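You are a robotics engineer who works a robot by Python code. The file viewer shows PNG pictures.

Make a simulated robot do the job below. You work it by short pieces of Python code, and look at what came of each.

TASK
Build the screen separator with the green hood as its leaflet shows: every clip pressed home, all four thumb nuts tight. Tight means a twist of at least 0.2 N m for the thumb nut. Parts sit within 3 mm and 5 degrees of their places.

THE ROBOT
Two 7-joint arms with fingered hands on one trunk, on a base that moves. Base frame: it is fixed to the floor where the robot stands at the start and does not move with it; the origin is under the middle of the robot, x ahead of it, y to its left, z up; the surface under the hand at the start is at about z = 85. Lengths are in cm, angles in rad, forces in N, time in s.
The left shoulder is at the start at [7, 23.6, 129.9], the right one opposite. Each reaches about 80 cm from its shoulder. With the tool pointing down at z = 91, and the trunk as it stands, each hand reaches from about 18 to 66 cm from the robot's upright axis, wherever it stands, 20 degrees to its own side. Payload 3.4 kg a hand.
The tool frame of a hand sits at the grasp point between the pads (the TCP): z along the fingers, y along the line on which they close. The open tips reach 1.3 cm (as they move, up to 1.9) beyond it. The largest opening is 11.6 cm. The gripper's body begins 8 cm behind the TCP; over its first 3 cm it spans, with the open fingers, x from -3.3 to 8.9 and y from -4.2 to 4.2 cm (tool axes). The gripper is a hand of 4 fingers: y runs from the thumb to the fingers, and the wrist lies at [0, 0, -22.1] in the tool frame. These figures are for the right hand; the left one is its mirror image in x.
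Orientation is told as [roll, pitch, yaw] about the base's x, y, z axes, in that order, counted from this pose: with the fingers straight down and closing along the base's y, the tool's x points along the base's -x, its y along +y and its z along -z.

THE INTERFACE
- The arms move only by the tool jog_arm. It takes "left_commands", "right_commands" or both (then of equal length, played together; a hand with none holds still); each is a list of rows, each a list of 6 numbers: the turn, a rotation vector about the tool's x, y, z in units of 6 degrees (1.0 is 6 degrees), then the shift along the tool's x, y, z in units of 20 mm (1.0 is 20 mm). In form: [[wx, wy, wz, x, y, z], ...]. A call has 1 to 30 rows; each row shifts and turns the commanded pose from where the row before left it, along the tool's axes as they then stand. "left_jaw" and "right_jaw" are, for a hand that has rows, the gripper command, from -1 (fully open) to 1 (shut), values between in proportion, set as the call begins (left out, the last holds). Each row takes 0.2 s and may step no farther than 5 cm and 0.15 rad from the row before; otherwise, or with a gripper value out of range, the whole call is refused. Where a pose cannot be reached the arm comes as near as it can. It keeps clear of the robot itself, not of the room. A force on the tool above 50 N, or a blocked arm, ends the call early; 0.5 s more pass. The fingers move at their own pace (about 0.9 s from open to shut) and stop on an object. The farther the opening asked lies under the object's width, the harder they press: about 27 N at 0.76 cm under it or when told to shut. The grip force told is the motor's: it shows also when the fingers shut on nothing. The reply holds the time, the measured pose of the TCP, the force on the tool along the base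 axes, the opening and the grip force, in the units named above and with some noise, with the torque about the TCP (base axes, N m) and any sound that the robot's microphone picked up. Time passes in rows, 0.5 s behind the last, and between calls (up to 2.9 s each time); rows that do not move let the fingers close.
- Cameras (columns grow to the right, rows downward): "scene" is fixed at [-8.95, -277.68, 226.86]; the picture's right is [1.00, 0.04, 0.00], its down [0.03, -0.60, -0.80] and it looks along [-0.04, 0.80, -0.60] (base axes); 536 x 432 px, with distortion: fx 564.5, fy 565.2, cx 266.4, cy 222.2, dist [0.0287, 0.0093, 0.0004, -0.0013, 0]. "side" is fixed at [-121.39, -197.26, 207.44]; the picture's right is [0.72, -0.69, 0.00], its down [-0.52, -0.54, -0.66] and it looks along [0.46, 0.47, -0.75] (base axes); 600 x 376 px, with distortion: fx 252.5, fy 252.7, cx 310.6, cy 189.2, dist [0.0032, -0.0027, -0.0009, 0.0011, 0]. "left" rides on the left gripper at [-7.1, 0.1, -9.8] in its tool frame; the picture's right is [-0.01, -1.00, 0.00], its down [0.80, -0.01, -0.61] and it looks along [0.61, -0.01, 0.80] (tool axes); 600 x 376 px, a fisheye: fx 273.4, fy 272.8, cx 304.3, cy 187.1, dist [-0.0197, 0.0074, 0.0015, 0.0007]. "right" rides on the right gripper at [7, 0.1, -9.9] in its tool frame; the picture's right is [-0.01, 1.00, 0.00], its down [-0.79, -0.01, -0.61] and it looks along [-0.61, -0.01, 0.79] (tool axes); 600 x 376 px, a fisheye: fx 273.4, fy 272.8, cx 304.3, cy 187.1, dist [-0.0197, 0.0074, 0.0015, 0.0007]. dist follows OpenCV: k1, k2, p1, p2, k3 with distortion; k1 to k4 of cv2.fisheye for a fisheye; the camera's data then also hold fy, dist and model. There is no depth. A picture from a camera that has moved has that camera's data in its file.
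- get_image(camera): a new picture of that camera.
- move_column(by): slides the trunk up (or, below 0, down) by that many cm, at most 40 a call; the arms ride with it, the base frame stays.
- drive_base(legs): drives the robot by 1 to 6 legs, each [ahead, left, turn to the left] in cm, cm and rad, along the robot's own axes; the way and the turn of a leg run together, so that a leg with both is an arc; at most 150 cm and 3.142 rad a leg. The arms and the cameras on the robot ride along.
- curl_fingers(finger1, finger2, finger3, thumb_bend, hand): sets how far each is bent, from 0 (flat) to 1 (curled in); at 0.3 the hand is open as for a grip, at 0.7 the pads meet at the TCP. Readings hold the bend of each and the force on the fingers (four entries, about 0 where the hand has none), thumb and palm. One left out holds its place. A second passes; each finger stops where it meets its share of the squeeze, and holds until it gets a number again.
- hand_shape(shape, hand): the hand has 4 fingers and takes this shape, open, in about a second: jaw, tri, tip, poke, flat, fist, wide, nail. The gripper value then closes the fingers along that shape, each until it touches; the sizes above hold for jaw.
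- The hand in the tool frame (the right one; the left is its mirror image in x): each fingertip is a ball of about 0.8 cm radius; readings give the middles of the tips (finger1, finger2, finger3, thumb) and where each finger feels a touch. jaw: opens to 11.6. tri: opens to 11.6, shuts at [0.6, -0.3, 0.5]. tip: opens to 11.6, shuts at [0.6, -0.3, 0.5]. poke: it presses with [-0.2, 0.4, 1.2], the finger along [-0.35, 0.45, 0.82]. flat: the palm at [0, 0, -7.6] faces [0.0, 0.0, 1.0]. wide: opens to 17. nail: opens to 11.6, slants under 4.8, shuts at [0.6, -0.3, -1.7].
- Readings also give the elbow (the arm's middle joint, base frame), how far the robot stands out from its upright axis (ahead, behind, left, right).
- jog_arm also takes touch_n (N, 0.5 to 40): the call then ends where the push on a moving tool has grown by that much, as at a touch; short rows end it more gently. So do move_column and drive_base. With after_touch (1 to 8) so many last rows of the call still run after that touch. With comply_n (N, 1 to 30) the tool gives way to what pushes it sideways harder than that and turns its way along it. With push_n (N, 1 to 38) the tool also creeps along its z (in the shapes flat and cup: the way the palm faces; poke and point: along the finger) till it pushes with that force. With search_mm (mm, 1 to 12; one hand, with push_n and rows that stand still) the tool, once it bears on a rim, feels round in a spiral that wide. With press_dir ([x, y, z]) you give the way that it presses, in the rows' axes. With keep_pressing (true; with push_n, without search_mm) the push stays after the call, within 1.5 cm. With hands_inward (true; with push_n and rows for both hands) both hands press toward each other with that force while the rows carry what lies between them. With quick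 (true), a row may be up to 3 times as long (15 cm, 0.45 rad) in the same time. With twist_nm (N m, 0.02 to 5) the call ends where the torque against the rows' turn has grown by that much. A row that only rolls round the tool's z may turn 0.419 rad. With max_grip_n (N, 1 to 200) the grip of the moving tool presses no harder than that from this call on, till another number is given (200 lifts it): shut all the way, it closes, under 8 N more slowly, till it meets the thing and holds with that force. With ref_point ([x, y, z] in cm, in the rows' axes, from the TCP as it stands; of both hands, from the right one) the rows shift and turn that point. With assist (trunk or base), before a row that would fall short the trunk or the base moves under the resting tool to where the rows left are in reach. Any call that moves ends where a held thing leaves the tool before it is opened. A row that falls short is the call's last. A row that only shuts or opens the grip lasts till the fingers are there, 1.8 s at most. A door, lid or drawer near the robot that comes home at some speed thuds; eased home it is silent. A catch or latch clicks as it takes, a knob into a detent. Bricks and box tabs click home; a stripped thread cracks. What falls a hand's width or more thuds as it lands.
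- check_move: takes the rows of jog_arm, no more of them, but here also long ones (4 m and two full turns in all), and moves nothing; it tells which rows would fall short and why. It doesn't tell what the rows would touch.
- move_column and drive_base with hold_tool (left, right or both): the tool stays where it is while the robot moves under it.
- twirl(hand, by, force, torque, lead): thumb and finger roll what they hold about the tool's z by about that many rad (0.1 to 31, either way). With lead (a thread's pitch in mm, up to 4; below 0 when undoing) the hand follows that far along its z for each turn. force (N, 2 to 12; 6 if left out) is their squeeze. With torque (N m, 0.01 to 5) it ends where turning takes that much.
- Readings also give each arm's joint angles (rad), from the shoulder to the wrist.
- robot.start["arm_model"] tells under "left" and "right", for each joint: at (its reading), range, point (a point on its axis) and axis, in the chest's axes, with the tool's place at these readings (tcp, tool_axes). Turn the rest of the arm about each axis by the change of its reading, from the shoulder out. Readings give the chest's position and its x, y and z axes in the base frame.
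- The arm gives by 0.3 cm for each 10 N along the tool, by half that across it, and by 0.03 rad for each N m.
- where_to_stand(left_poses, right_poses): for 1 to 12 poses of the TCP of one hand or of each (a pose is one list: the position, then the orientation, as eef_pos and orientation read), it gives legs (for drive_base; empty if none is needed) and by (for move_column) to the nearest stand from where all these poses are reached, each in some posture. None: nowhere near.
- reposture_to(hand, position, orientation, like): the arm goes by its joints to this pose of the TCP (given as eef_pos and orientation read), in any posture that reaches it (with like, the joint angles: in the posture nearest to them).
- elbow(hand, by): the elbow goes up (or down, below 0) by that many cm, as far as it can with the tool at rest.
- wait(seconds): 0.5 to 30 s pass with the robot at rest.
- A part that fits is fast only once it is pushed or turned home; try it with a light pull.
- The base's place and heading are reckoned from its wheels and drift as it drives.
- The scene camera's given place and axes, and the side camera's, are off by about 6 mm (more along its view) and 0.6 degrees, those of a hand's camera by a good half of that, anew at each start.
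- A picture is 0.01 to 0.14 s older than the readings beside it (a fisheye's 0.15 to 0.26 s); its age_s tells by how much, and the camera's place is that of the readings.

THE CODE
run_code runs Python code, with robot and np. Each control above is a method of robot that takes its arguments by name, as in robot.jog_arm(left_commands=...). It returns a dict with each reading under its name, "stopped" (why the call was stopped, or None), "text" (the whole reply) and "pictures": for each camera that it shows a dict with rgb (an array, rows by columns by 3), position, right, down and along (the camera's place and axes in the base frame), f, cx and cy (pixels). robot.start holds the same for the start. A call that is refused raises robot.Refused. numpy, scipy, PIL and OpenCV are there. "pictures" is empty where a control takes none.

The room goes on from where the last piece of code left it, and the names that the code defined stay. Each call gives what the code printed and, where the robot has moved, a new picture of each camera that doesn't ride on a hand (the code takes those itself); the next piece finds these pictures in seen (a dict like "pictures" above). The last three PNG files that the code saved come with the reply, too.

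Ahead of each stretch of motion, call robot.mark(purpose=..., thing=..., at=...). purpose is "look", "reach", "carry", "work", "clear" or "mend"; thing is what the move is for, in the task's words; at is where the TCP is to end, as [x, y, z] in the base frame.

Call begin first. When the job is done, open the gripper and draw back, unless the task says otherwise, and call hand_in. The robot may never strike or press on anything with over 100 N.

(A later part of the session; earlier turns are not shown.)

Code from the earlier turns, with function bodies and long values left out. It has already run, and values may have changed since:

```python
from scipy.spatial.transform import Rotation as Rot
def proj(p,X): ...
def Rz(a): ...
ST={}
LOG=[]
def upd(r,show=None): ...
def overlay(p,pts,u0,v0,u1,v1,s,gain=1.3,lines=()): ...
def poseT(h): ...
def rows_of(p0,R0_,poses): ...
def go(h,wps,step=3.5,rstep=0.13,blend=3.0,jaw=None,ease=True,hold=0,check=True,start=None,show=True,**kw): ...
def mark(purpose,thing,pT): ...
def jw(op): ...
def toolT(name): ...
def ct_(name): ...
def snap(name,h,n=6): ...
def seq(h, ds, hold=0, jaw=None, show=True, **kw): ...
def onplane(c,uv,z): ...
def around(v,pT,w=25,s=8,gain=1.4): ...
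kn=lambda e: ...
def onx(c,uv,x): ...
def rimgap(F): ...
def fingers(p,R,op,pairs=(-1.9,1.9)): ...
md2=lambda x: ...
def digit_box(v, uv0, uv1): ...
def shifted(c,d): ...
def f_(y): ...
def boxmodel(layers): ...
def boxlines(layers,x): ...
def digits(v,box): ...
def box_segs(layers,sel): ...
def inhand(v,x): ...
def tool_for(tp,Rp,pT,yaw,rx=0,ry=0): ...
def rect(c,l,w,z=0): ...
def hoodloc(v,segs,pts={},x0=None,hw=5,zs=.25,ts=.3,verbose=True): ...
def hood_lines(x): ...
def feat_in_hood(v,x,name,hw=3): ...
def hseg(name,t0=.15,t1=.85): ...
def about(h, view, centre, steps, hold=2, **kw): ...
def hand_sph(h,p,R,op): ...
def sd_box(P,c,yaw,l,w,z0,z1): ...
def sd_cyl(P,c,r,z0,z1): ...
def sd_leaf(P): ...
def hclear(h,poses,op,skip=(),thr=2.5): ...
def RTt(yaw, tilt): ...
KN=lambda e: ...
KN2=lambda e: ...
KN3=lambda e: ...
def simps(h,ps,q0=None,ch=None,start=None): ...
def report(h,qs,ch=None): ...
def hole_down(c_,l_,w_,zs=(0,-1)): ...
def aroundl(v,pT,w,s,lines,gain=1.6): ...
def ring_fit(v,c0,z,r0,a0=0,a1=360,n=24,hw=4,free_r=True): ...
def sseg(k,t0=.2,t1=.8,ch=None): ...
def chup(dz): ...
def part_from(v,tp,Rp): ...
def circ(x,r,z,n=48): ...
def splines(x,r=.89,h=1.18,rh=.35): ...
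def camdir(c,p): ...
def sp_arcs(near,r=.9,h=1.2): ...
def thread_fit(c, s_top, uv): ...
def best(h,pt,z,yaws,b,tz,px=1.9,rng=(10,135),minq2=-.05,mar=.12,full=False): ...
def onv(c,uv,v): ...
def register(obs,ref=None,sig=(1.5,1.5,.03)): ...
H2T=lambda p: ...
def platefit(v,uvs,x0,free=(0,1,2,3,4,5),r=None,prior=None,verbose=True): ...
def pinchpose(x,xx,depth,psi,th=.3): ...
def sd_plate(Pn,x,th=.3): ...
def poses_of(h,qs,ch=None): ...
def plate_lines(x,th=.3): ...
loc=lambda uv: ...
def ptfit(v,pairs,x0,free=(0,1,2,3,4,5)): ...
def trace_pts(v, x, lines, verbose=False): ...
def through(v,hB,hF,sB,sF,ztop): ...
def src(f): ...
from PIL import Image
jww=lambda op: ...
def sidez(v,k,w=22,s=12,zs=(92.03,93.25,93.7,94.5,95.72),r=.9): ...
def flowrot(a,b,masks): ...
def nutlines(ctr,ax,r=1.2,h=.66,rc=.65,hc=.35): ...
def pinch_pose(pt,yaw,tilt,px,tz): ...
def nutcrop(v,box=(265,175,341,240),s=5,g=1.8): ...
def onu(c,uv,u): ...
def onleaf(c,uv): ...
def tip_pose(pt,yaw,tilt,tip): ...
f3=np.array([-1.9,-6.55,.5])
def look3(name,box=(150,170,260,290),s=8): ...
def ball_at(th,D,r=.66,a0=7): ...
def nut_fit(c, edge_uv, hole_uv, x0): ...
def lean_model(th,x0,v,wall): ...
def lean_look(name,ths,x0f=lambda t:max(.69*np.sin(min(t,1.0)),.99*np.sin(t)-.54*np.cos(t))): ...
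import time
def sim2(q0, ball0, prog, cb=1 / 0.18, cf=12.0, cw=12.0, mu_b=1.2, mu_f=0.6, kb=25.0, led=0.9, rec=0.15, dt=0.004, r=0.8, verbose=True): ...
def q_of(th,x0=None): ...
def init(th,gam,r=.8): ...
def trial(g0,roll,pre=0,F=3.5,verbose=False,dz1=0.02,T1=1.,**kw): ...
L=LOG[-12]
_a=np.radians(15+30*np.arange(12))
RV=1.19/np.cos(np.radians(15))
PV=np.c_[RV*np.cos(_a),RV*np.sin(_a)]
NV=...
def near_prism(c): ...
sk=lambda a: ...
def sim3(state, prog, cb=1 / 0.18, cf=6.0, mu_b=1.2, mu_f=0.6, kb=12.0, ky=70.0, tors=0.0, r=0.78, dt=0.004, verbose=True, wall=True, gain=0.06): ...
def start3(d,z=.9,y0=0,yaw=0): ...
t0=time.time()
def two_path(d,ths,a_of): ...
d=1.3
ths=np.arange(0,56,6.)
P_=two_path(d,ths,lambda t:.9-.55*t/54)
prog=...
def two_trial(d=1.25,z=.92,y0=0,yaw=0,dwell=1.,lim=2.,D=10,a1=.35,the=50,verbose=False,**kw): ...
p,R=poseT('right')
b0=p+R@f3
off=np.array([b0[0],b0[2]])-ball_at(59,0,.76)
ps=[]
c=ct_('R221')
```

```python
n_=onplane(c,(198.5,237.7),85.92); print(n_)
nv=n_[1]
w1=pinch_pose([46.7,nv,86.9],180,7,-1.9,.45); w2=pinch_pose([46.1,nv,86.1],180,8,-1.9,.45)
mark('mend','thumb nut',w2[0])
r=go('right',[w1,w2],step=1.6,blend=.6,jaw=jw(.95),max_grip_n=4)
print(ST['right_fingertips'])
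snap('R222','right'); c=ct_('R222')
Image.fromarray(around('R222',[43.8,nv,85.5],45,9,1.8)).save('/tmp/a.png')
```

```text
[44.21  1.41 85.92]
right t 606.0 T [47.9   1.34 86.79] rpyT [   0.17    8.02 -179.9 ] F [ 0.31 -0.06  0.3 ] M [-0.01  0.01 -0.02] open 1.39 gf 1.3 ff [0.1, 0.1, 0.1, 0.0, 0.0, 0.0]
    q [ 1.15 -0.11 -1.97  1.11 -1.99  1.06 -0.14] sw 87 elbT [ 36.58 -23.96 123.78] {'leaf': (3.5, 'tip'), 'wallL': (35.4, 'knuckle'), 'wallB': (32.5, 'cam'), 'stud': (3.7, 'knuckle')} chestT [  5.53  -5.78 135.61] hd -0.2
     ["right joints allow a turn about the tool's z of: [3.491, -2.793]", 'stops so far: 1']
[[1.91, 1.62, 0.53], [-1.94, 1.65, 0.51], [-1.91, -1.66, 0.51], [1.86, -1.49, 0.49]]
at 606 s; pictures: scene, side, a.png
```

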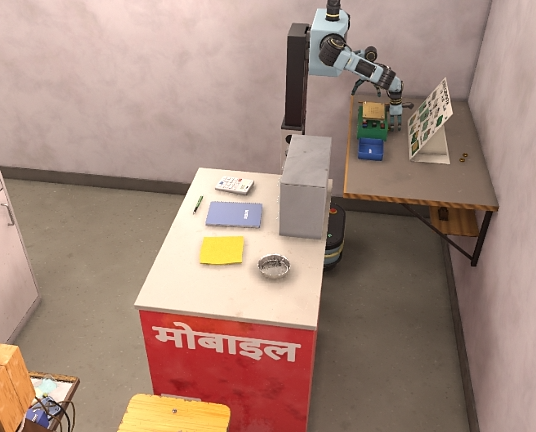

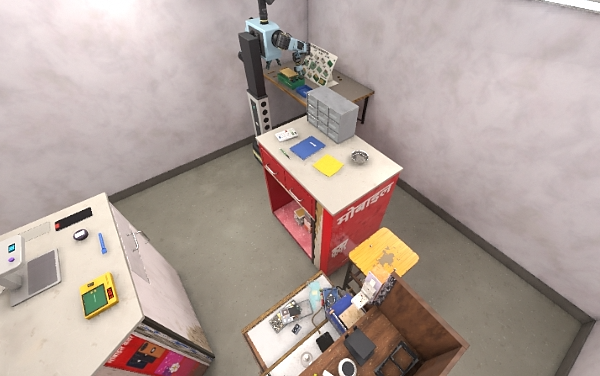

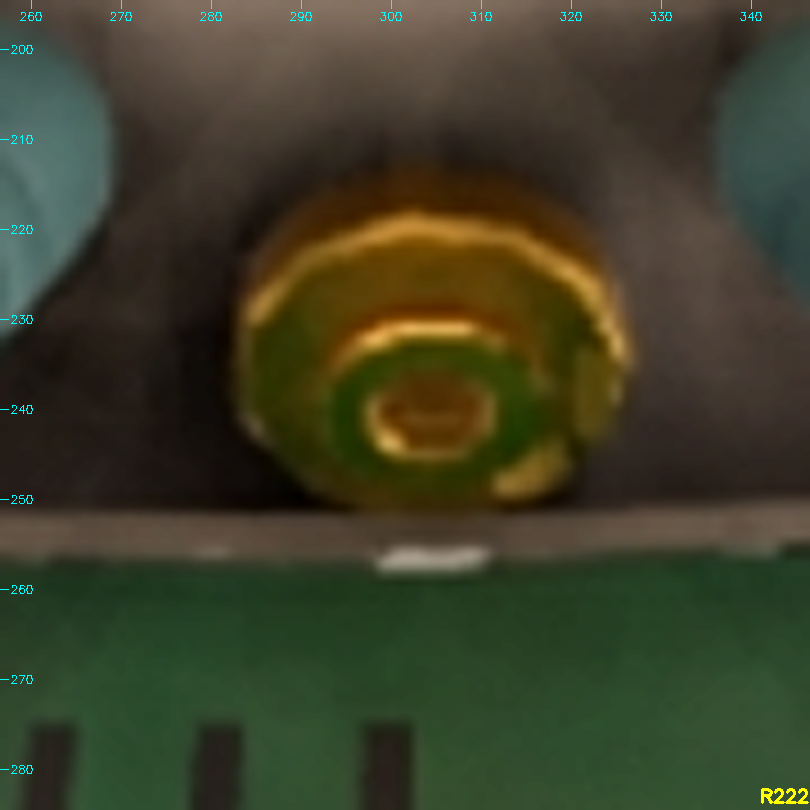

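```python
n_=onplane(c,(304.7,240.5),85.92); Pv,Rv=toolT('R222'); print(n_,'tool',Pv.round(2),poseT('right')[0], 'in tool',(Rv.T@(n_-Pv)).round(2))
p,R=poseT('right'); mid=p+R@[-1.92,0,.5]; print('mid',mid)
dv=n_[1]-(Pv+Rv@[-1.92,0,.5])[1]; dz=85.88-mid[2]; print(dv,dz)
mark('mend','thumb nut',p+[-1,0,dz])
r=seq('right',[(0,dv/2,dz/2),(-.1,dv/2,dz/2)]+[(-.15,0,0)]*7,touch_n=1.8)
def two_state():
    p,R=poseT('right'); tp=np.array(ST['right_fingertips']); B=[p+R@tp[k] for k in (1,2)]; print('balls',np.round(B,2).tolist(),'d %.2f'%((tp[1,1]-tp[2,1])/2),'near',tp[[0,3],1].round(2),'touch',[(k,(R@(np.array(t)-tp[k])).round(2).tolist()) for k,t in enumerate(LOG[-1].get('right_touch') or []) if t]); return np.mean(B,0)
mid=two_state()
snap('R223','right'); c=ct_('R223')
Image.fromarray(around('R223',[44.2,nv,85.5],45,9,1.8)).save('/tmp/a.png')
```

```text
[44.11  1.26 85.92] tool [47.89  1.33 86.83] [47.9   1.34 86.79] in tool [-3.87  0.07  0.36]
mid [46.07  1.34 86.03]
-0.06740971739350177 -0.14697144976106813
right t 607.5 T [47.71  1.24 86.75] rpyT [   0.06    7.96 -179.9 ] F [-1.2   0.76  2.8 ] M [0.01 0.06 0.  ] open 0.82 gf 0.2 ff [0.1, 0.2, 1.6, 0.1, 0.1, 0.1]
    q [ 1.14 -0.1  -1.97  1.11 -1.99  1.06 -0.13] sw 87 elbT [ 36.2  -24.19 123.58] {'leaf': (3.8, 'tip'), 'wallL': (35.4, 'knuckle'), 'wallB': (32.8, 'cam'), 'stud': (3.4, 'knuckle')} chestT [  5.49  -5.76 135.61] hd -0.2
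    STOPPED: stopped in row 5 (right hand): the force on the tool changed by as much as was asked; the commanded pose now lies on the row's line, as far along as the tool got
     ['right_touch: [-, -, [-2.24, -1.31, 1.37], -]', "right joints allow a turn about the tool's z of: [3.491, -2.793]", 'stops so far: 1', "stopped in row 5 (right hand): the force on the tool changed by as much as was asked; the commanded pose now lies on the row's line, as far along as the tool got"]
balls [[45.86, -0.03, 86.14], [45.83, 2.38, 86.0]] d 1.21 near [ 1.23 -1.2 ] touch [(2, [-0.14, 0.16, -0.92])]
at 608 s; pictures: scene, side, a.png
```

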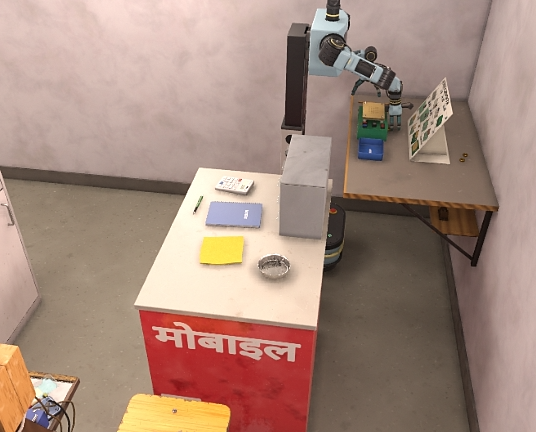

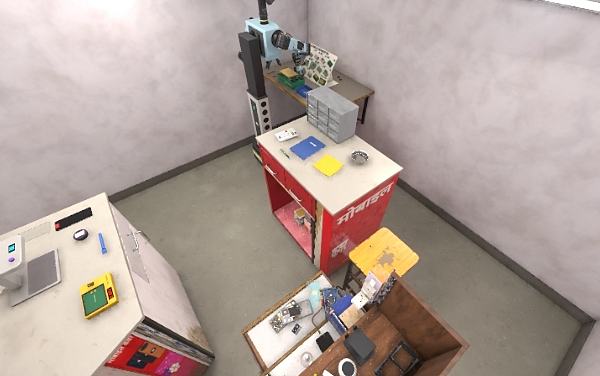

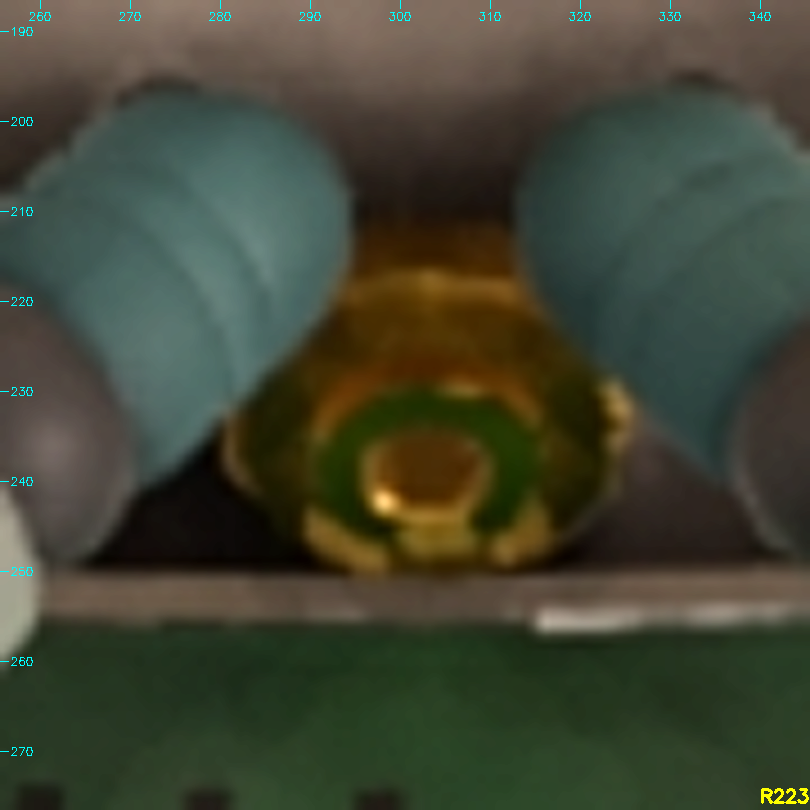

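```python
r=seq('right',[(-.12,0,.01)]+[(-.12,0,0)]*7,touch_n=2.2)
mid=two_state()
snap('R224','right'); c=ct_('R224')
Image.fromarray(around('R224',[44.,nv,85.5],45,9,1.8)).save('/tmp/a.png')
```

```text
right t 609.5 T [47.11  1.28 86.78] rpyT [   0.17    8.02 -179.9 ] F [-1.03  0.18  2.  ] M [-0.01 -0.02 -0.04] open 0.85 gf 0.1 ff [0.0, 0.3, 0.8, 0.1, 0.0, 0.0]
    q [ 1.15 -0.1  -1.98  1.14 -2.    1.07 -0.11] sw 88 elbT [ 36.5  -24.49 123.46] {'leaf': (4.3, 'tip'), 'wallL': (35.3, 'knuckle'), 'wallB': (33.3, 'cam'), 'stud': (3.1, 'knuckle')} chestT [  5.53  -5.76 135.61] hd -0.2
    STOPPED: stopped in row 7 (right hand): the force on the tool changed by as much as was asked; the commanded pose now lies on the row's line, as far along as the tool got
     ['right_touch: [-, -, [-2.38, -1.42, 1.31], -]', "right joints allow a turn about the tool's z of: [3.491, -2.967]", 'stops so far: 1', "stopped in row 7 (right hand): the force on the tool changed by as much as was asked; the commanded pose now lies on the row's line, as far along as the tool got"]
balls [[45.26, 0.01, 86.17], [45.26, 2.69, 85.93]] d 1.34 near [ 1.23 -1.2 ] touch [(2, [-0.32, -0.0, -0.78])]
at 609 s; pictures: scene, side, a.png
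```

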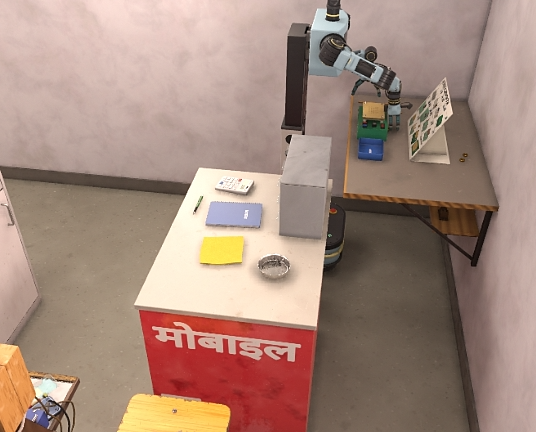

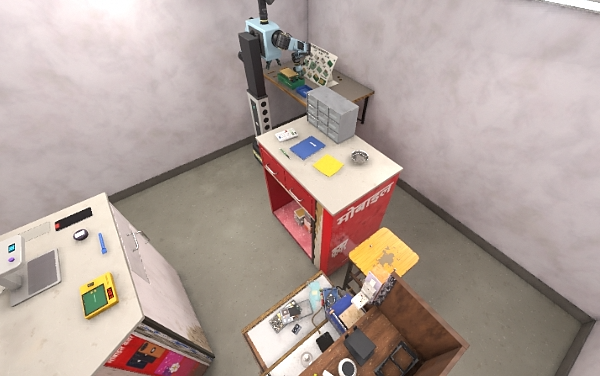

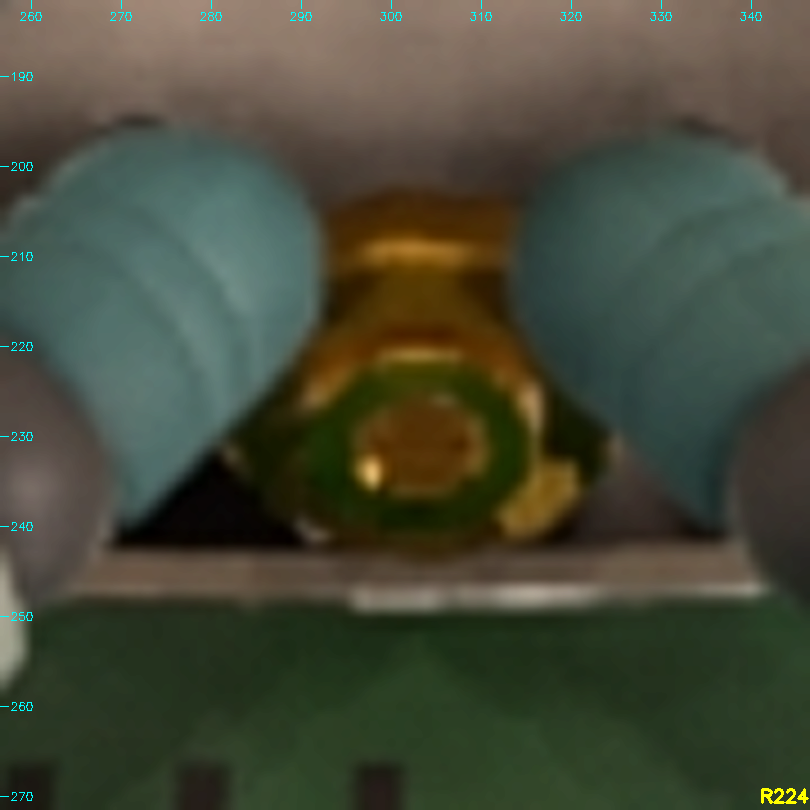

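```python
Pv,Rv=toolT('R224'); print(Pv.round(2))
for z in (85.92,86.0): print('hole',onplane(c,(303.3,230.8),z).round(2),'ledge',onplane(c,(303,248),z-.09).round(2),'front edge',onplane(c,(303,209.3),z-.3).round(2),'front foot',onplane(c,(303,202.5),z-.99).round(2))
tp=np.array(ST['right_fingertips']); print(tp)
def circ(cen,r_,c):
    d=cen-c['position']; d/=np.linalg.norm(d); e1=np.cross(d,[0,1.,0]); e1/=np.linalg.norm(e1); e2=np.cross(d,e1); a=np.linspace(0,2*np.pi,25)[:,None]; return cen+r_*(np.cos(a)*e1+np.sin(a)*e2)
n_=onplane(c,(303.3,230.8),85.95)
ln=nutlines(n_-[0,0,.645],[0,0,1.],h=.69,hc=.3)+[circ(Pv+Rv@tp[k],.8,c) for k in (1,2)]
Image.fromarray(overlay(c,{},255,185,350,260,11,1.8,lines=ln)).save('/tmp/a.png')
```

```text
[47.1   1.32 86.78]
hole [44.04  1.32 85.92] ledge [42.72  1.35 85.83] front edge [45.21  1.33 85.62] front foot [45.19  1.33 84.93]
hole [44.1   1.32 86.  ] ledge [42.8   1.35 85.91] front edge [45.26  1.33 85.7 ] front foot [45.24  1.33 85.01]
[[ 1.89  1.23  0.53]
 [-1.92  1.26  0.35]
 [-1.95 -1.42  0.58]
 [ 1.91 -1.2   0.56]]
at 609 s; pictures: a.png
```

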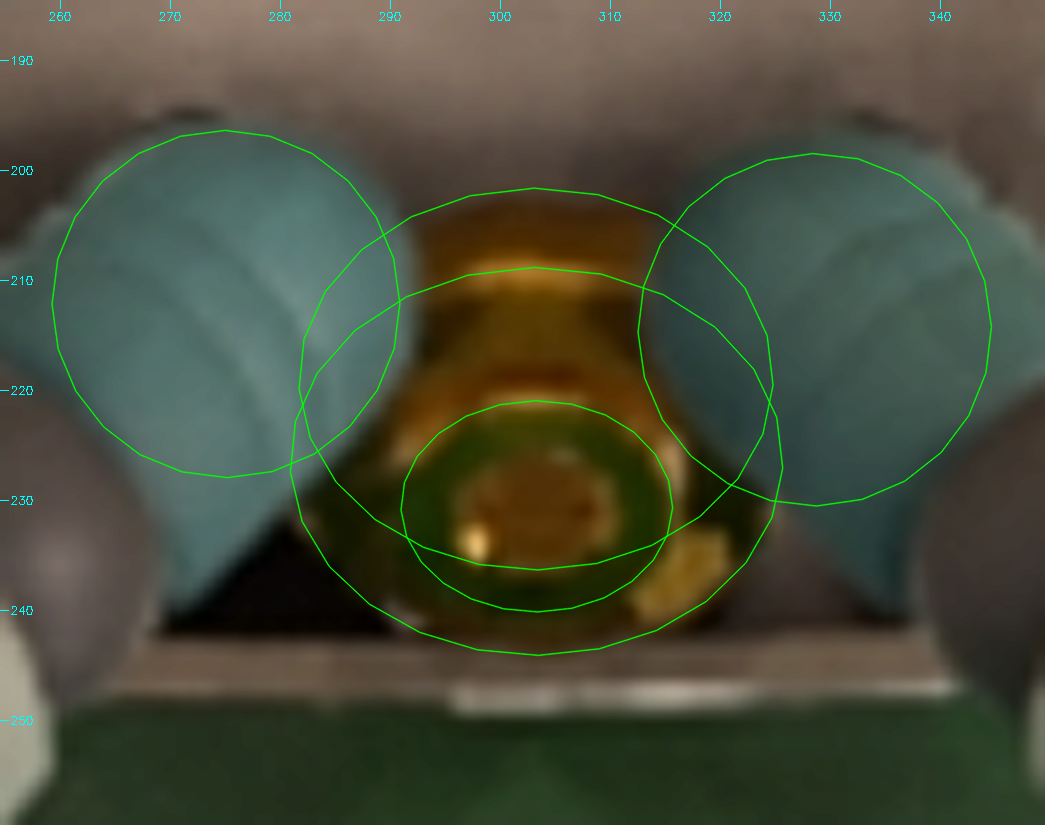

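```python
def s_of(d,a,r):
    h=np.sqrt(max(r*r-max(a-.69,0)**2,0)); return np.sqrt((1.2+h)**2-d*d)
def path2(d,z,r,the,a1,n,pre):
    ths=np.linspace(0,the,n+1); o=[]
    for th in ths:
        t=np.radians(th); a=z-(z-a1)*th/the; s=1.19+s_of(d,a,r)-pre
        o.append(np.array([.69*np.sin(t)+s*np.cos(t)-a*np.sin(t),0,s*np.sin(t)+a*np.cos(t)]))
    return ths,np.array(o)
def tr(d=1.3,z=1.03,r=.66,rp=.66,pre=.15,n=6,T=.2,D=12,the=48,a1=.5,lim=4.,push=None,verbose=False,**kw):
    ths,P_=path2(d,z,rp,the,a1,n,pre); xb=1.19+s_of(d,z,r)
    st_=(np.array([1.19,0,.385]),np.eye(3),np.array([[xb,d,z],[xb,-d,z]]),np.array([xb,0,z]))
    prog=[(.2,(-pre,0,0),0,None,d,lim)]+[(T,P_[i+1]-P_[i],D/n,None if push is None else (push,25),d,lim) for i in range(n)]+[(1,(0,0,0),0,None,d,lim)]
    s_,o=sim3(st_,prog,verbose=verbose,dt=.005,r=r,**kw); return [(round(x[0]),round(x[1][0],2),round(np.linalg.norm(x[3]),1)) for x in (o[2],o[n//2+1],o[-2],o[-1])]
for d in (1.3,1.0):
  for kw in [dict(),dict(pre=.3),dict(cb=3.,cf=3.,pre=.2),dict(z=1.12,pre=.2),dict(n=10,pre=.2),dict(r=.75,pre=.2),dict(r=.6,pre=.2),dict(mu_b=.8,pre=.2)]:
    print(d,kw,tr(d=d,**kw))
```

```text
1.3 {} [(11, np.float64(0.99), np.float64(2.2)), (24, np.float64(0.93), np.float64(2.9)), (37, np.float64(0.85), np.float64(3.4)), (36, np.float64(0.93), np.float64(2.5))]
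1.3 {'pre': 0.3} [(9, np.float64(1.07), np.float64(3.3)), (20, np.float64(1.06), np.float64(3.7)), (27, np.float64(1.14), np.float64(3.1)), (0, np.float64(1.98), np.float64(0.0))]
1.3 {'cb': 3.0, 'cf': 3.0, 'pre': 0.2} [(9, np.float64(1.08), np.float64(1.9)), (20, np.float64(1.07), np.float64(2.2)), (0, np.float64(2.05), np.float64(0.5)), (0, np.float64(2.06), np.float64(0.0))]
1.3 {'z': 1.12, 'pre': 0.2} [(0, np.float64(1.49), np.float64(0.5)), (0, np.float64(1.82), np.float64(0.5)), (0, np.float64(2.05), np.float64(0.5)), (0, np.float64(2.06), np.float64(0.0))]
1.3 {'n': 10, 'pre': 0.2} [(6, np.float64(1.05), np.float64(2.3)), (19, np.float64(1.05), np.float64(2.3)), (31, np.float64(1.04), np.float64(3.1)), (29, np.float64(1.14), np.float64(1.1))]
1.3 {'r': 0.75, 'pre': 0.2} [(11, np.float64(0.97), np.float64(3.1)), (24, np.float64(0.87), np.float64(3.8)), (38, np.float64(0.74), np.float64(4.5)), (40, np.float64(0.69), np.float64(4.0))]
1.3 {'r': 0.6, 'pre': 0.2} [(0, np.float64(1.43), np.float64(0.5)), (0, np.float64(1.79), np.float64(0.5)), (0, np.float64(2.05), np.float64(0.5)), (0, np.float64(2.06), np.float64(0.0))]
1.3 {'mu_b': 0.8, 'pre': 0.2} [(0, np.float64(1.43), np.float64(0.5)), (0, np.float64(1.79), np.float64(0.5)), (0, np.float64(2.05), np.float64(0.5)), (0, np.float64(2.06), np.float64(0.0))]
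1.0 {} [(14, np.float64(0.92), np.float64(2.3)), (28, np.float64(0.77), np.float64(2.9)), (45, np.float64(0.58), np.float64(2.6)), (47, np.float64(0.55), np.float64(2.3))]
1.0 {'pre': 0.3} [(12, np.float64(0.98), np.float64(4.3)), (25, np.float64(0.9), np.float64(4.8)), (39, np.float64(0.8), np.float64(5.4)), (40, np.float64(0.83), np.float64(5.0))]
1.0 {'cb': 3.0, 'cf': 3.0, 'pre': 0.2} [(12, np.float64(1.0), np.float64(2.5)), (25, np.float64(0.94), np.float64(3.0)), (38, np.float64(0.86), np.float64(3.7)), (34, np.float64(1.05), np.float64(2.5))]
1.0 {'z': 1.12, 'pre': 0.2} [(12, np.float64(1.06), np.float64(2.4)), (24, np.float64(0.96), np.float64(3.1)), (38, np.float64(0.85), np.float64(3.8)), (38, np.float64(0.92), np.float64(3.2))]
1.0 {'n': 10, 'pre': 0.2} [(7, np.float64(1.0), np.float64(2.7)), (23, np.float64(0.91), np.float64(2.9)), (40, np.float64(0.78), np.float64(3.7)), (41, np.float64(0.8), np.float64(3.4))]
1.0 {'r': 0.75, 'pre': 0.2} [(13, np.float64(0.9), np.float64(3.0)), (28, np.float64(0.73), np.float64(3.6)), (44, np.float64(0.52), np.float64(3.7)), (46, np.float64(0.49), np.float64(3.4))]
1.0 {'r': 0.6, 'pre': 0.2} [(13, np.float64(0.96), np.float64(3.0)), (27, np.float64(0.86), np.float64(3.5)), (43, np.float64(0.73), np.float64(3.5)), (45, np.float64(0.69), np.float64(3.1))]
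1.0 {'mu_b': 0.8, 'pre': 0.2} [(13, np.float64(0.96), np.float64(2.9)), (27, np.float64(0.83), np.float64(3.5)), (43, np.float64(0.67), np.float64(3.5)), (45, np.float64(0.62), np.float64(3.2))]
at 609 s; pictures: none, as the robot has not moved
```

```python
p,R=poseT('right'); mid0=p+R@[-1.92,0,.47]; print(mid0)
w=pinch_pose(mid0+[.45,0,.0],180,9,-1.92,.47)
r=upd(robot.jog_arm(right_commands=rows_of(p,R,[w]),right_jaw=jw(.2),max_grip_n=8),'right'); mid=two_state()
```

```text
[45.28  1.27 86.05]
right t 610.3 T [47.57  1.35 86.79] rpyT [  0.     9.11 179.93] F [0.58 0.17 0.1 ] M [-0.01 -0.03 -0.03] open 0.02 gf 8.0 ff [0.0, 0.0, 0.0, 0.0, 0.0, 0.1]
    q [ 1.15 -0.1  -1.98  1.13 -2.02  1.06 -0.1 ] sw 87 elbT [ 36.24 -24.32 123.66] {'leaf': (3.8, 'tip'), 'wallL': (35.4, 'knuckle'), 'wallB': (33.0, 'cam'), 'stud': (3.3, 'knuckle')} chestT [  5.53  -5.76 135.61] hd -0.2
     ["right joints allow a turn about the tool's z of: [3.491, -2.967]", 'stops so far: 1']
balls [[45.68, 0.61, 86.22], [45.73, 2.03, 86.2]] d 0.71 near [ 0.72 -0.54] touch []
at 610 s; pictures: scene, side
```

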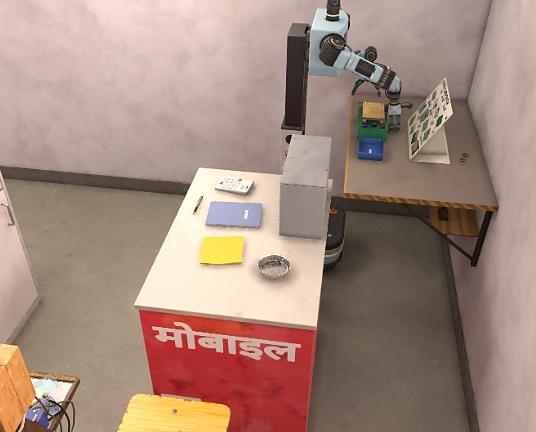

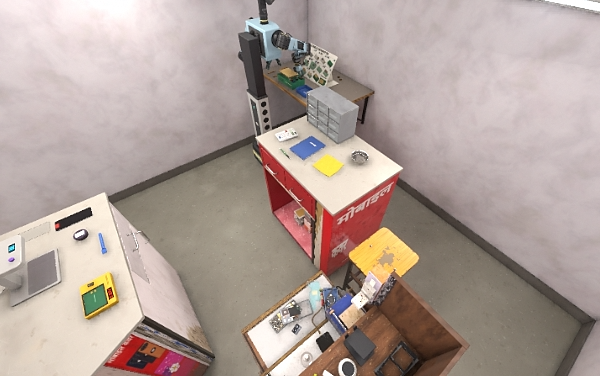

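```python
for kw in [dict(),dict(pre=.35),dict(cb=3.,cf=3.,pre=.2),dict(z=1.15,pre=.2),dict(r=.6,pre=.2)]:
    k=dict(d=.71,z=1.07,D=19,the=50,a1=.42,n=7,push=2.5); k.update(kw); print(kw,tr(**k))
p,R=poseT('right'); tipm=np.array([-1.92,0,.33]); mid0=p+R@tipm; print(mid0)
ths,P_=path2(.71,1.05,.66,50,.42,7,.15); org=np.array([42.78,1.33,85.0])
ps=[tip_pose(mid0*[1,0,0]+[-.05,1.33,86.05],180,9,tipm)]+[tip_pose(org+P_[i],180,9-19*i/7,tipm) for i in range(8)]
print((org+P_).round(2)); print(hclear('right',ps,0.))
pd=R.T@np.array([-np.cos(np.radians(22)),0,-np.sin(np.radians(22))])
print(robot.check_move(right_commands=rows_of(p,R,ps))['text'])
```

```text
{} [(11, np.float64(0.98), np.float64(2.7)), (24, np.float64(0.86), np.float64(3.3)), (45, np.float64(0.61), np.float64(3.0)), (47, np.float64(0.58), np.float64(2.8))]
{'pre': 0.35} [(9, np.float64(1.07), np.float64(4.6)), (20, np.float64(1.02), np.float64(4.1)), (35, np.float64(0.93), np.float64(4.6)), (33, np.float64(1.09), np.float64(3.2))]
{'cb': 3.0, 'cf': 3.0, 'pre': 0.2} [(9, np.float64(1.07), np.float64(2.6)), (20, np.float64(1.03), np.float64(2.9)), (35, np.float64(1.0), np.float64(3.8)), (31, np.float64(1.21), np.float64(1.0))]
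{'z': 1.15, 'pre': 0.2} [(0, np.float64(1.54), np.float64(0.5)), (0, np.float64(1.89), np.float64(0.5)), (0, np.float64(2.27), np.float64(0.5)), (0, np.float64(2.28), np.float64(0.0))]
{'r': 0.6, 'pre': 0.2} [(11, np.float64(1.02), np.float64(3.1)), (23, np.float64(0.94), np.float64(3.4)), (41, np.float64(0.8), np.float64(3.6)), (42, np.float64(0.83), np.float64(3.2))]
[45.72  1.35 86.16]
[[45.42  1.33 86.05]
 [45.42  1.33 86.29]
 [45.38  1.33 86.52]
 [45.31  1.33 86.73]
 [45.2   1.33 86.93]
 [45.07  1.33 87.1 ]
 [44.93  1.33 87.25]
 [44.76  1.33 87.38]]
{'leaf': 1.09, 'table': 0.05, 'hood': 0.24, 'nutA': 0.13, 'gold': 1.73}
every row is in reach
right fingertips at the last pose, as now bent (base frame): [[48.0, -4.3, 86.6], [44.3, -4.0, 87.4], [44.5, -2.5, 87.4], [48.2, -3.1, 86.6]]
at 610 s; pictures: scene, side
```

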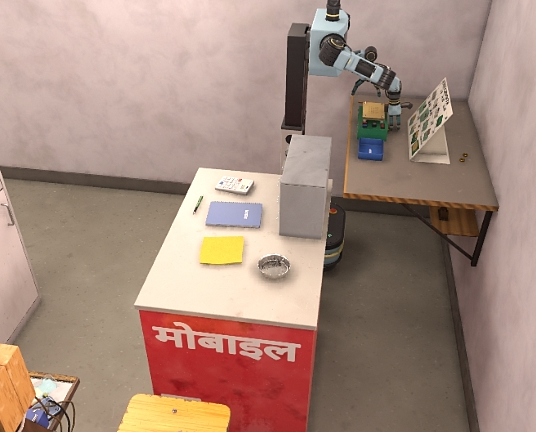

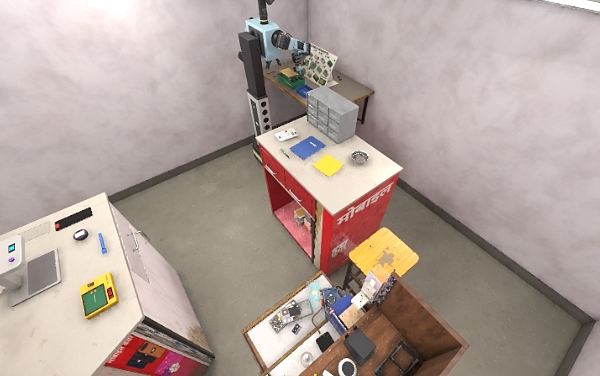

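```python
tls=[9,4,0,-3,-6,-8,-10,-11]; ths=np.linspace(0,50,8); pts=[]
for th,tl in zip(ths,tls):
    t=np.radians(th); a=1.02-.62*np.radians(th+9-tl)*.8; s=1.19+s_of(.71,a,.66)-.12
    pts.append(org+[.69*np.sin(t)+s*np.cos(t)-a*np.sin(t),0,s*np.sin(t)+a*np.cos(t)])
print(np.round(pts,2))
ps=[tip_pose([45.72,1.33,86.0],180,9,tipm)]+[tip_pose(pt,180,tl,tipm) for pt,tl in zip(pts,tls)]
mark('mend','thumb nut',ps[-1][0])
r=upd(robot.jog_arm(right_commands=rows_of(p,R,ps),push_n=2.2,press_dir=pd.tolist()),'right'); mid=two_state()
snap('R225','right'); c=ct_('R225')
Image.fromarray(around('R225',[44.,nv,86.2],45,9,1.8)).save('/tmp/a.png')
```

```text
[[45.47  1.33 86.02]
 [45.48  1.33 86.25]
 [45.44  1.33 86.48]
 [45.36  1.33 86.7 ]
 [45.25  1.33 86.9 ]
 [45.12  1.33 87.09]
 [44.96  1.33 87.25]
 [44.78  1.33 87.4 ]]
right t 612.8 T [47.15  1.33 87.39] rpyT [  0.   -11.12 179.93] F [3.21 0.08 1.7 ] M [ 0.01  0.06 -0.01] open 0.02 gf 5.0 ff [0.0, 0.0, 0.1, 0.1, 0.0, 0.0]
    q [ 1.07 -0.23 -1.8   0.69 -1.64  1.24 -0.61] sw 95 elbT [ 34.48 -20.81 122.28] {'leaf': (-0.0, 'cam'), 'wallL': (35.3, 'knuckle'), 'wallB': (29.4, 'cam'), 'stud': (4.8, 'knuckle')} chestT [  5.58  -5.75 135.61] hd -0.2
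     ["right joints allow a turn about the tool's z of: [3.491, -2.269]", 'stops so far: 1']
balls [[45.24, 0.65, 87.42], [45.22, 1.9, 87.37]] d 0.62 near [ 0.72 -0.54] touch []
at 613 s; pictures: scene, side, a.png
```

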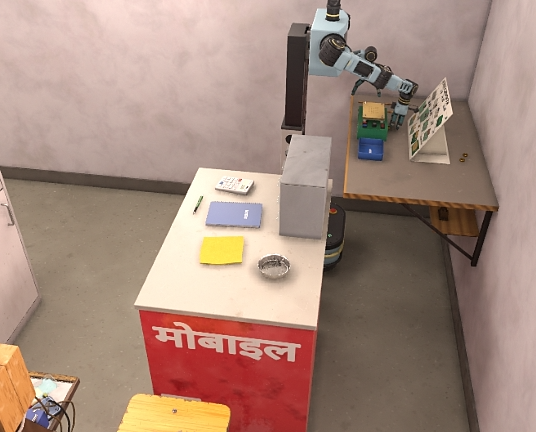

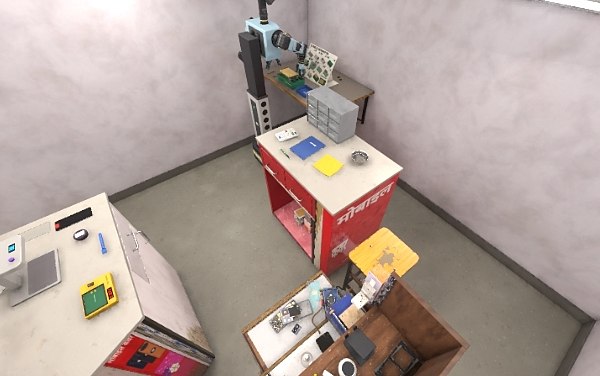

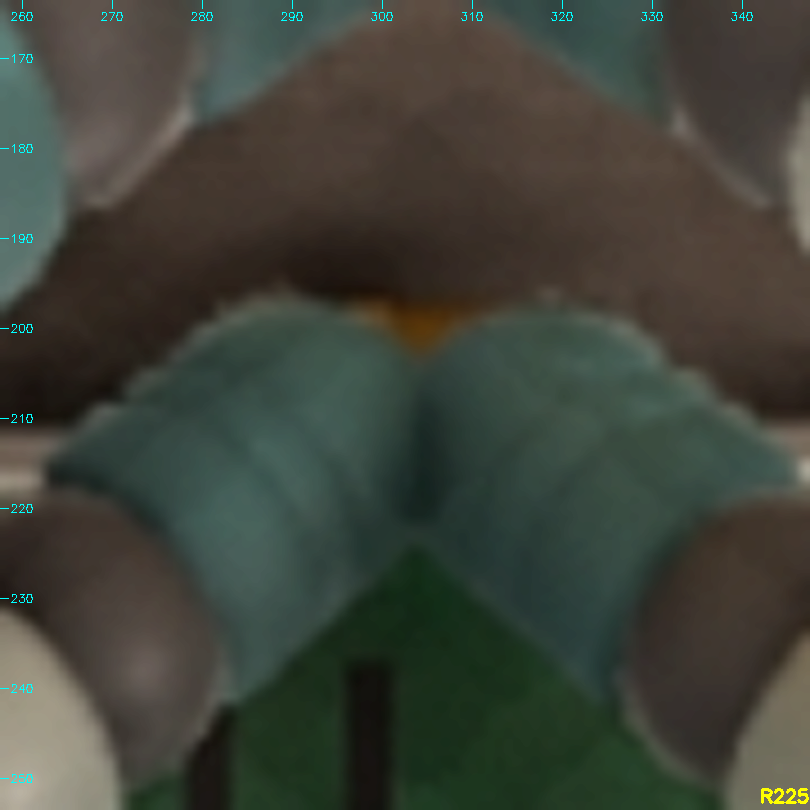

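```python
def leanviews(name,ths,wall=42.78,v=1.33,zt=85.0):
    c=ct_(name); Pv,Rv=toolT(name); ims=[]; tp=np.array(ST['right_fingertips']); mid=Pv+Rv@tp[[1,2]].mean(0)
    print('ledge',onplane(c,(250,proj(c,np.array([42.75,-2,85.88]))[1]),85.88).round(2),'mid',mid.round(2))
    for th in ths:
        t=np.radians(th); e=np.array([np.cos(t),0,np.sin(t)]); ax=np.array([-np.sin(t),0,np.cos(t)]); foot=np.array([wall+.69*np.sin(t),v,zt]); ctr=foot+1.19*e+.345*ax
        print(th,'s %.2f a %.2f'%((mid-foot)@e-1.19,(mid-foot)@ax),'edge px',proj(c,foot+2.38*e).round(1),'foot px',proj(c,foot).round(1))
        ims.append(overlay(c,{},270,180,340,245,6,2.0,lines=nutlines(ctr,ax,h=.69,hc=.3)+[[[wall,-3,zt+.9],[wall,5,zt+.9]]]))
    Image.fromarray(np.hstack(ims)).save('/tmp/b.png')
leanviews('R225',[0,30,40,50])
```

```text
ledge [42.85  4.63 85.88] mid [45.24  1.32 87.44]
0 s 1.27 a 2.44 edge px [304.  179.2] foot px [304.2 205.3]
30 s 1.86 a 1.06 edge px [304.1 195.3] foot px [304.2 201.9]
40 s 1.92 a 0.57 edge px [304.1 202.1] foot px [304.2 200.9]
50 s 1.92 a 0.09 edge px [304.2 208.9] foot px [304.2 200. ]
at 613 s; pictures: b.png
```

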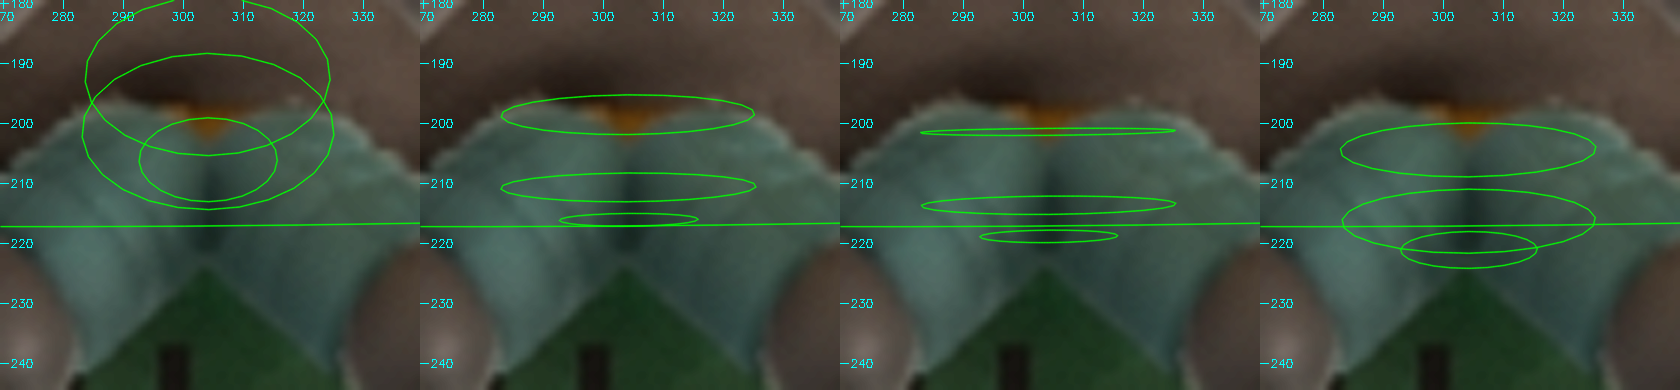

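```python
p,R=poseT('right'); mid0=p+R@tipm
ps=[tip_pose(mid0+np.array(d_),180,tl,tipm) for d_,tl in [((-.12,0,.1),-12.5),((-.26,0,.2),-14),((-.41,0,.29),-15)]]
pd=R.T@np.array([-np.cos(np.radians(40)),0,-np.sin(np.radians(40))])
print(hclear('right',ps,0.))
r=upd(robot.jog_arm(right_commands=rows_of(p,R,ps),push_n=2.5,press_dir=pd.tolist()),'right'); mid=two_state()
snap('R226','right'); c=ct_('R226')
Image.fromarray(around('R226',[44.,nv,86.2],45,9,1.8)).save('/tmp/a.png'); leanviews('R226',[30,40,50,60],wall=42.85)
```

```text
{'leaf': 0.01, 'table': 0.71, 'hood': 1.01, 'nutA': 0.12}
right t 613.9 T [46.79  1.38 87.55] rpyT [  0.11 -15.07 179.82] F [-0.4  -0.85  0.3 ] M [-0.01  0.04 -0.01] open 0.02 gf 4.9 ff [0.0, 0.0, 0.0, 0.1, 0.0, 0.0]
    q [ 1.05 -0.29 -1.77  0.54 -1.59  1.3  -0.71] sw 97 elbT [ 33.9 -19.  122.5] {'leaf': (-0.6, 'cam'), 'wallL': (35.3, 'knuckle'), 'wallB': (29.2, 'cam'), 'stud': (4.7, 'knuckle')} chestT [  5.54  -5.71 135.61] hd -0.2
     ["right joints allow a turn about the tool's z of: [3.665, -2.269]", 'stops so far: 1']
balls [[44.88, 0.7, 87.71], [44.86, 1.95, 87.66]] d 0.62 near [ 0.72 -0.54] touch []
ledge [42.88  4.56 85.88] mid [44.9   1.29 87.68]
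30 s 1.63 a 1.47 edge px [303.3 185.9] foot px [303.5 191.3]
40 s 1.77 a 1.02 edge px [303.4 192.8] foot px [303.5 190.3]
50 s 1.84 a 0.55 edge px [303.4 199.8] foot px [303.5 189.4]
60 s 1.86 a 0.08 edge px [303.5 206.6] foot px [303.5 188.7]
at 614 s; pictures: scene, side, a.png, b.png
```

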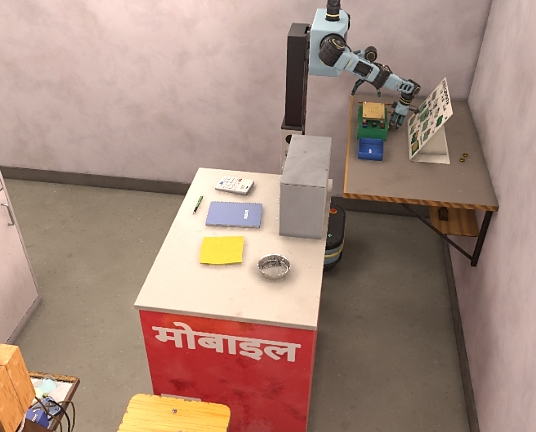

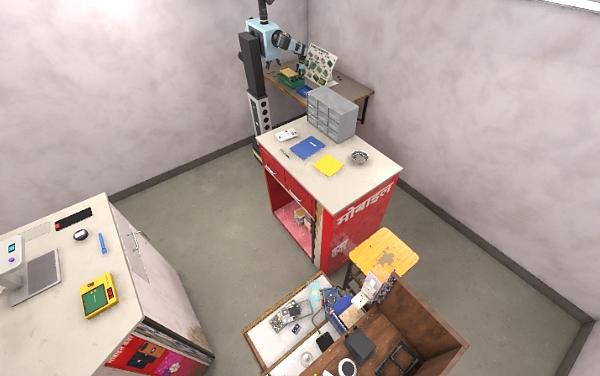

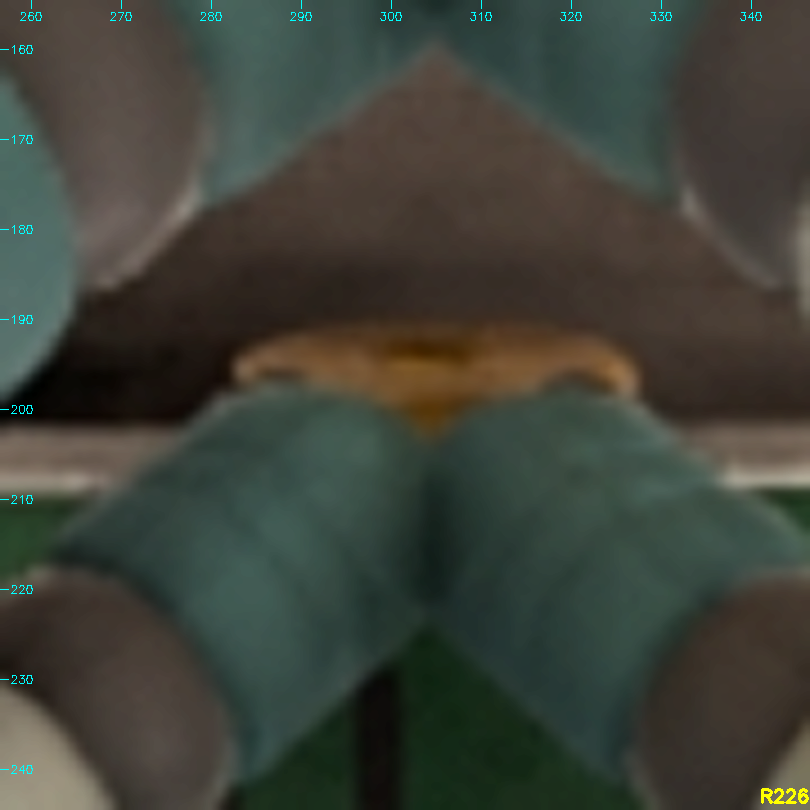

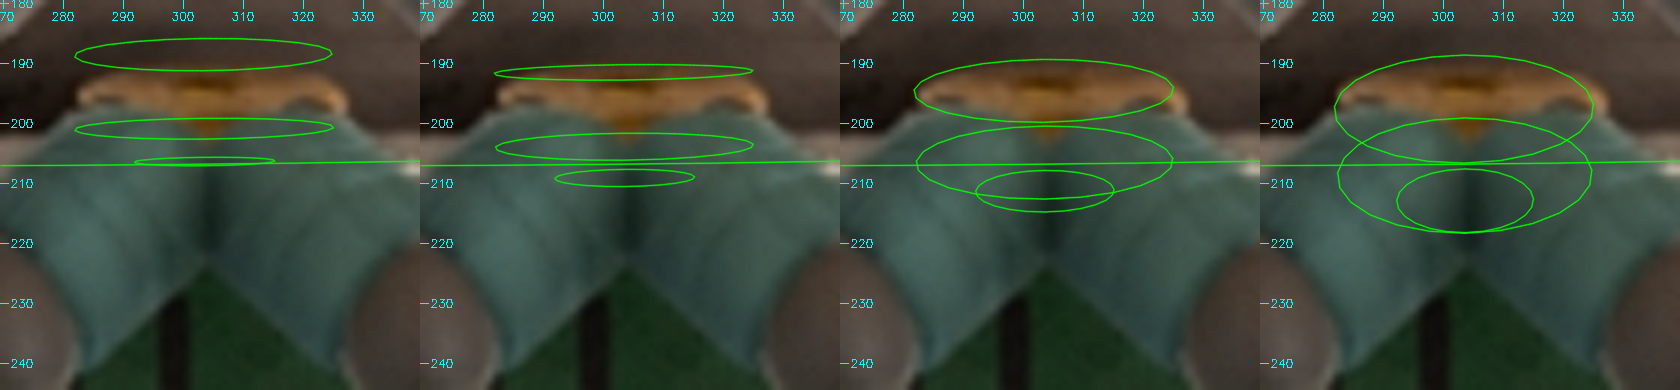

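```python
dirw=np.array([-np.cos(np.radians(57)),0,-np.sin(np.radians(57))])
r=seq('right',[dirw*.12,dirw*.1]+[dirw*.05]*7,hold=2,jaw=1.0,max_grip_n=2,touch_n=9); mid=two_state()
snap('R227','right'); c=ct_('R227')
Image.fromarray(around('R227',[44.,nv,86.2],45,9,1.8)).save('/tmp/a.png'); leanviews('R227',[45,50,55,60],wall=42.85)
```

```text
right t 616.1 T [46.75  1.34 87.5 ] rpyT [  0.11 -15.07 179.82] F [ 0.82 -0.1   0.6 ] M [ 0.02 -0.01  0.01] open 0.02 gf 2.0 ff [0.0, 0.1, 0.0, 0.0, 0.0, 0.0]
    q [ 1.05 -0.29 -1.77  0.54 -1.6   1.3  -0.71] sw 97 elbT [ 33.73 -19.13 122.67] {'leaf': (-0.5, 'cam'), 'wallL': (35.4, 'knuckle'), 'wallB': (29.3, 'cam'), 'stud': (4.6, 'knuckle')} chestT [  5.51  -5.75 135.6 ] hd -0.2
    STOPPED: stopped in row 8 (right hand): the force on the tool changed by as much as was asked; the commanded pose now lies on the row's line, as far along as the tool got
     ["right joints allow a turn about the tool's z of: [3.665, -2.269]", 'stops so far: 1', "stopped in row 8 (right hand): the force on the tool changed by as much as was asked; the commanded pose now lies on the row's line, as far along as the tool got"]
balls [[44.87, 0.62, 87.59], [44.8, 2.03, 87.61]] d 0.71 near [ 0.82 -0.54] touch []
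ledge [42.88  4.5  85.88] mid [44.87  1.28 87.59]
45 s 1.72 a 0.75 edge px [302.6 196.9] foot px [302.8 190.3]
50 s 1.75 a 0.52 edge px [302.6 200.4] foot px [302.8 189.9]
55 s 1.76 a 0.29 edge px [302.7 203.9] foot px [302.8 189.6]
60 s 1.76 a 0.06 edge px [302.7 207.2] foot px [302.8 189.2]
at 616 s; pictures: scene, side, a.png, b.png
```

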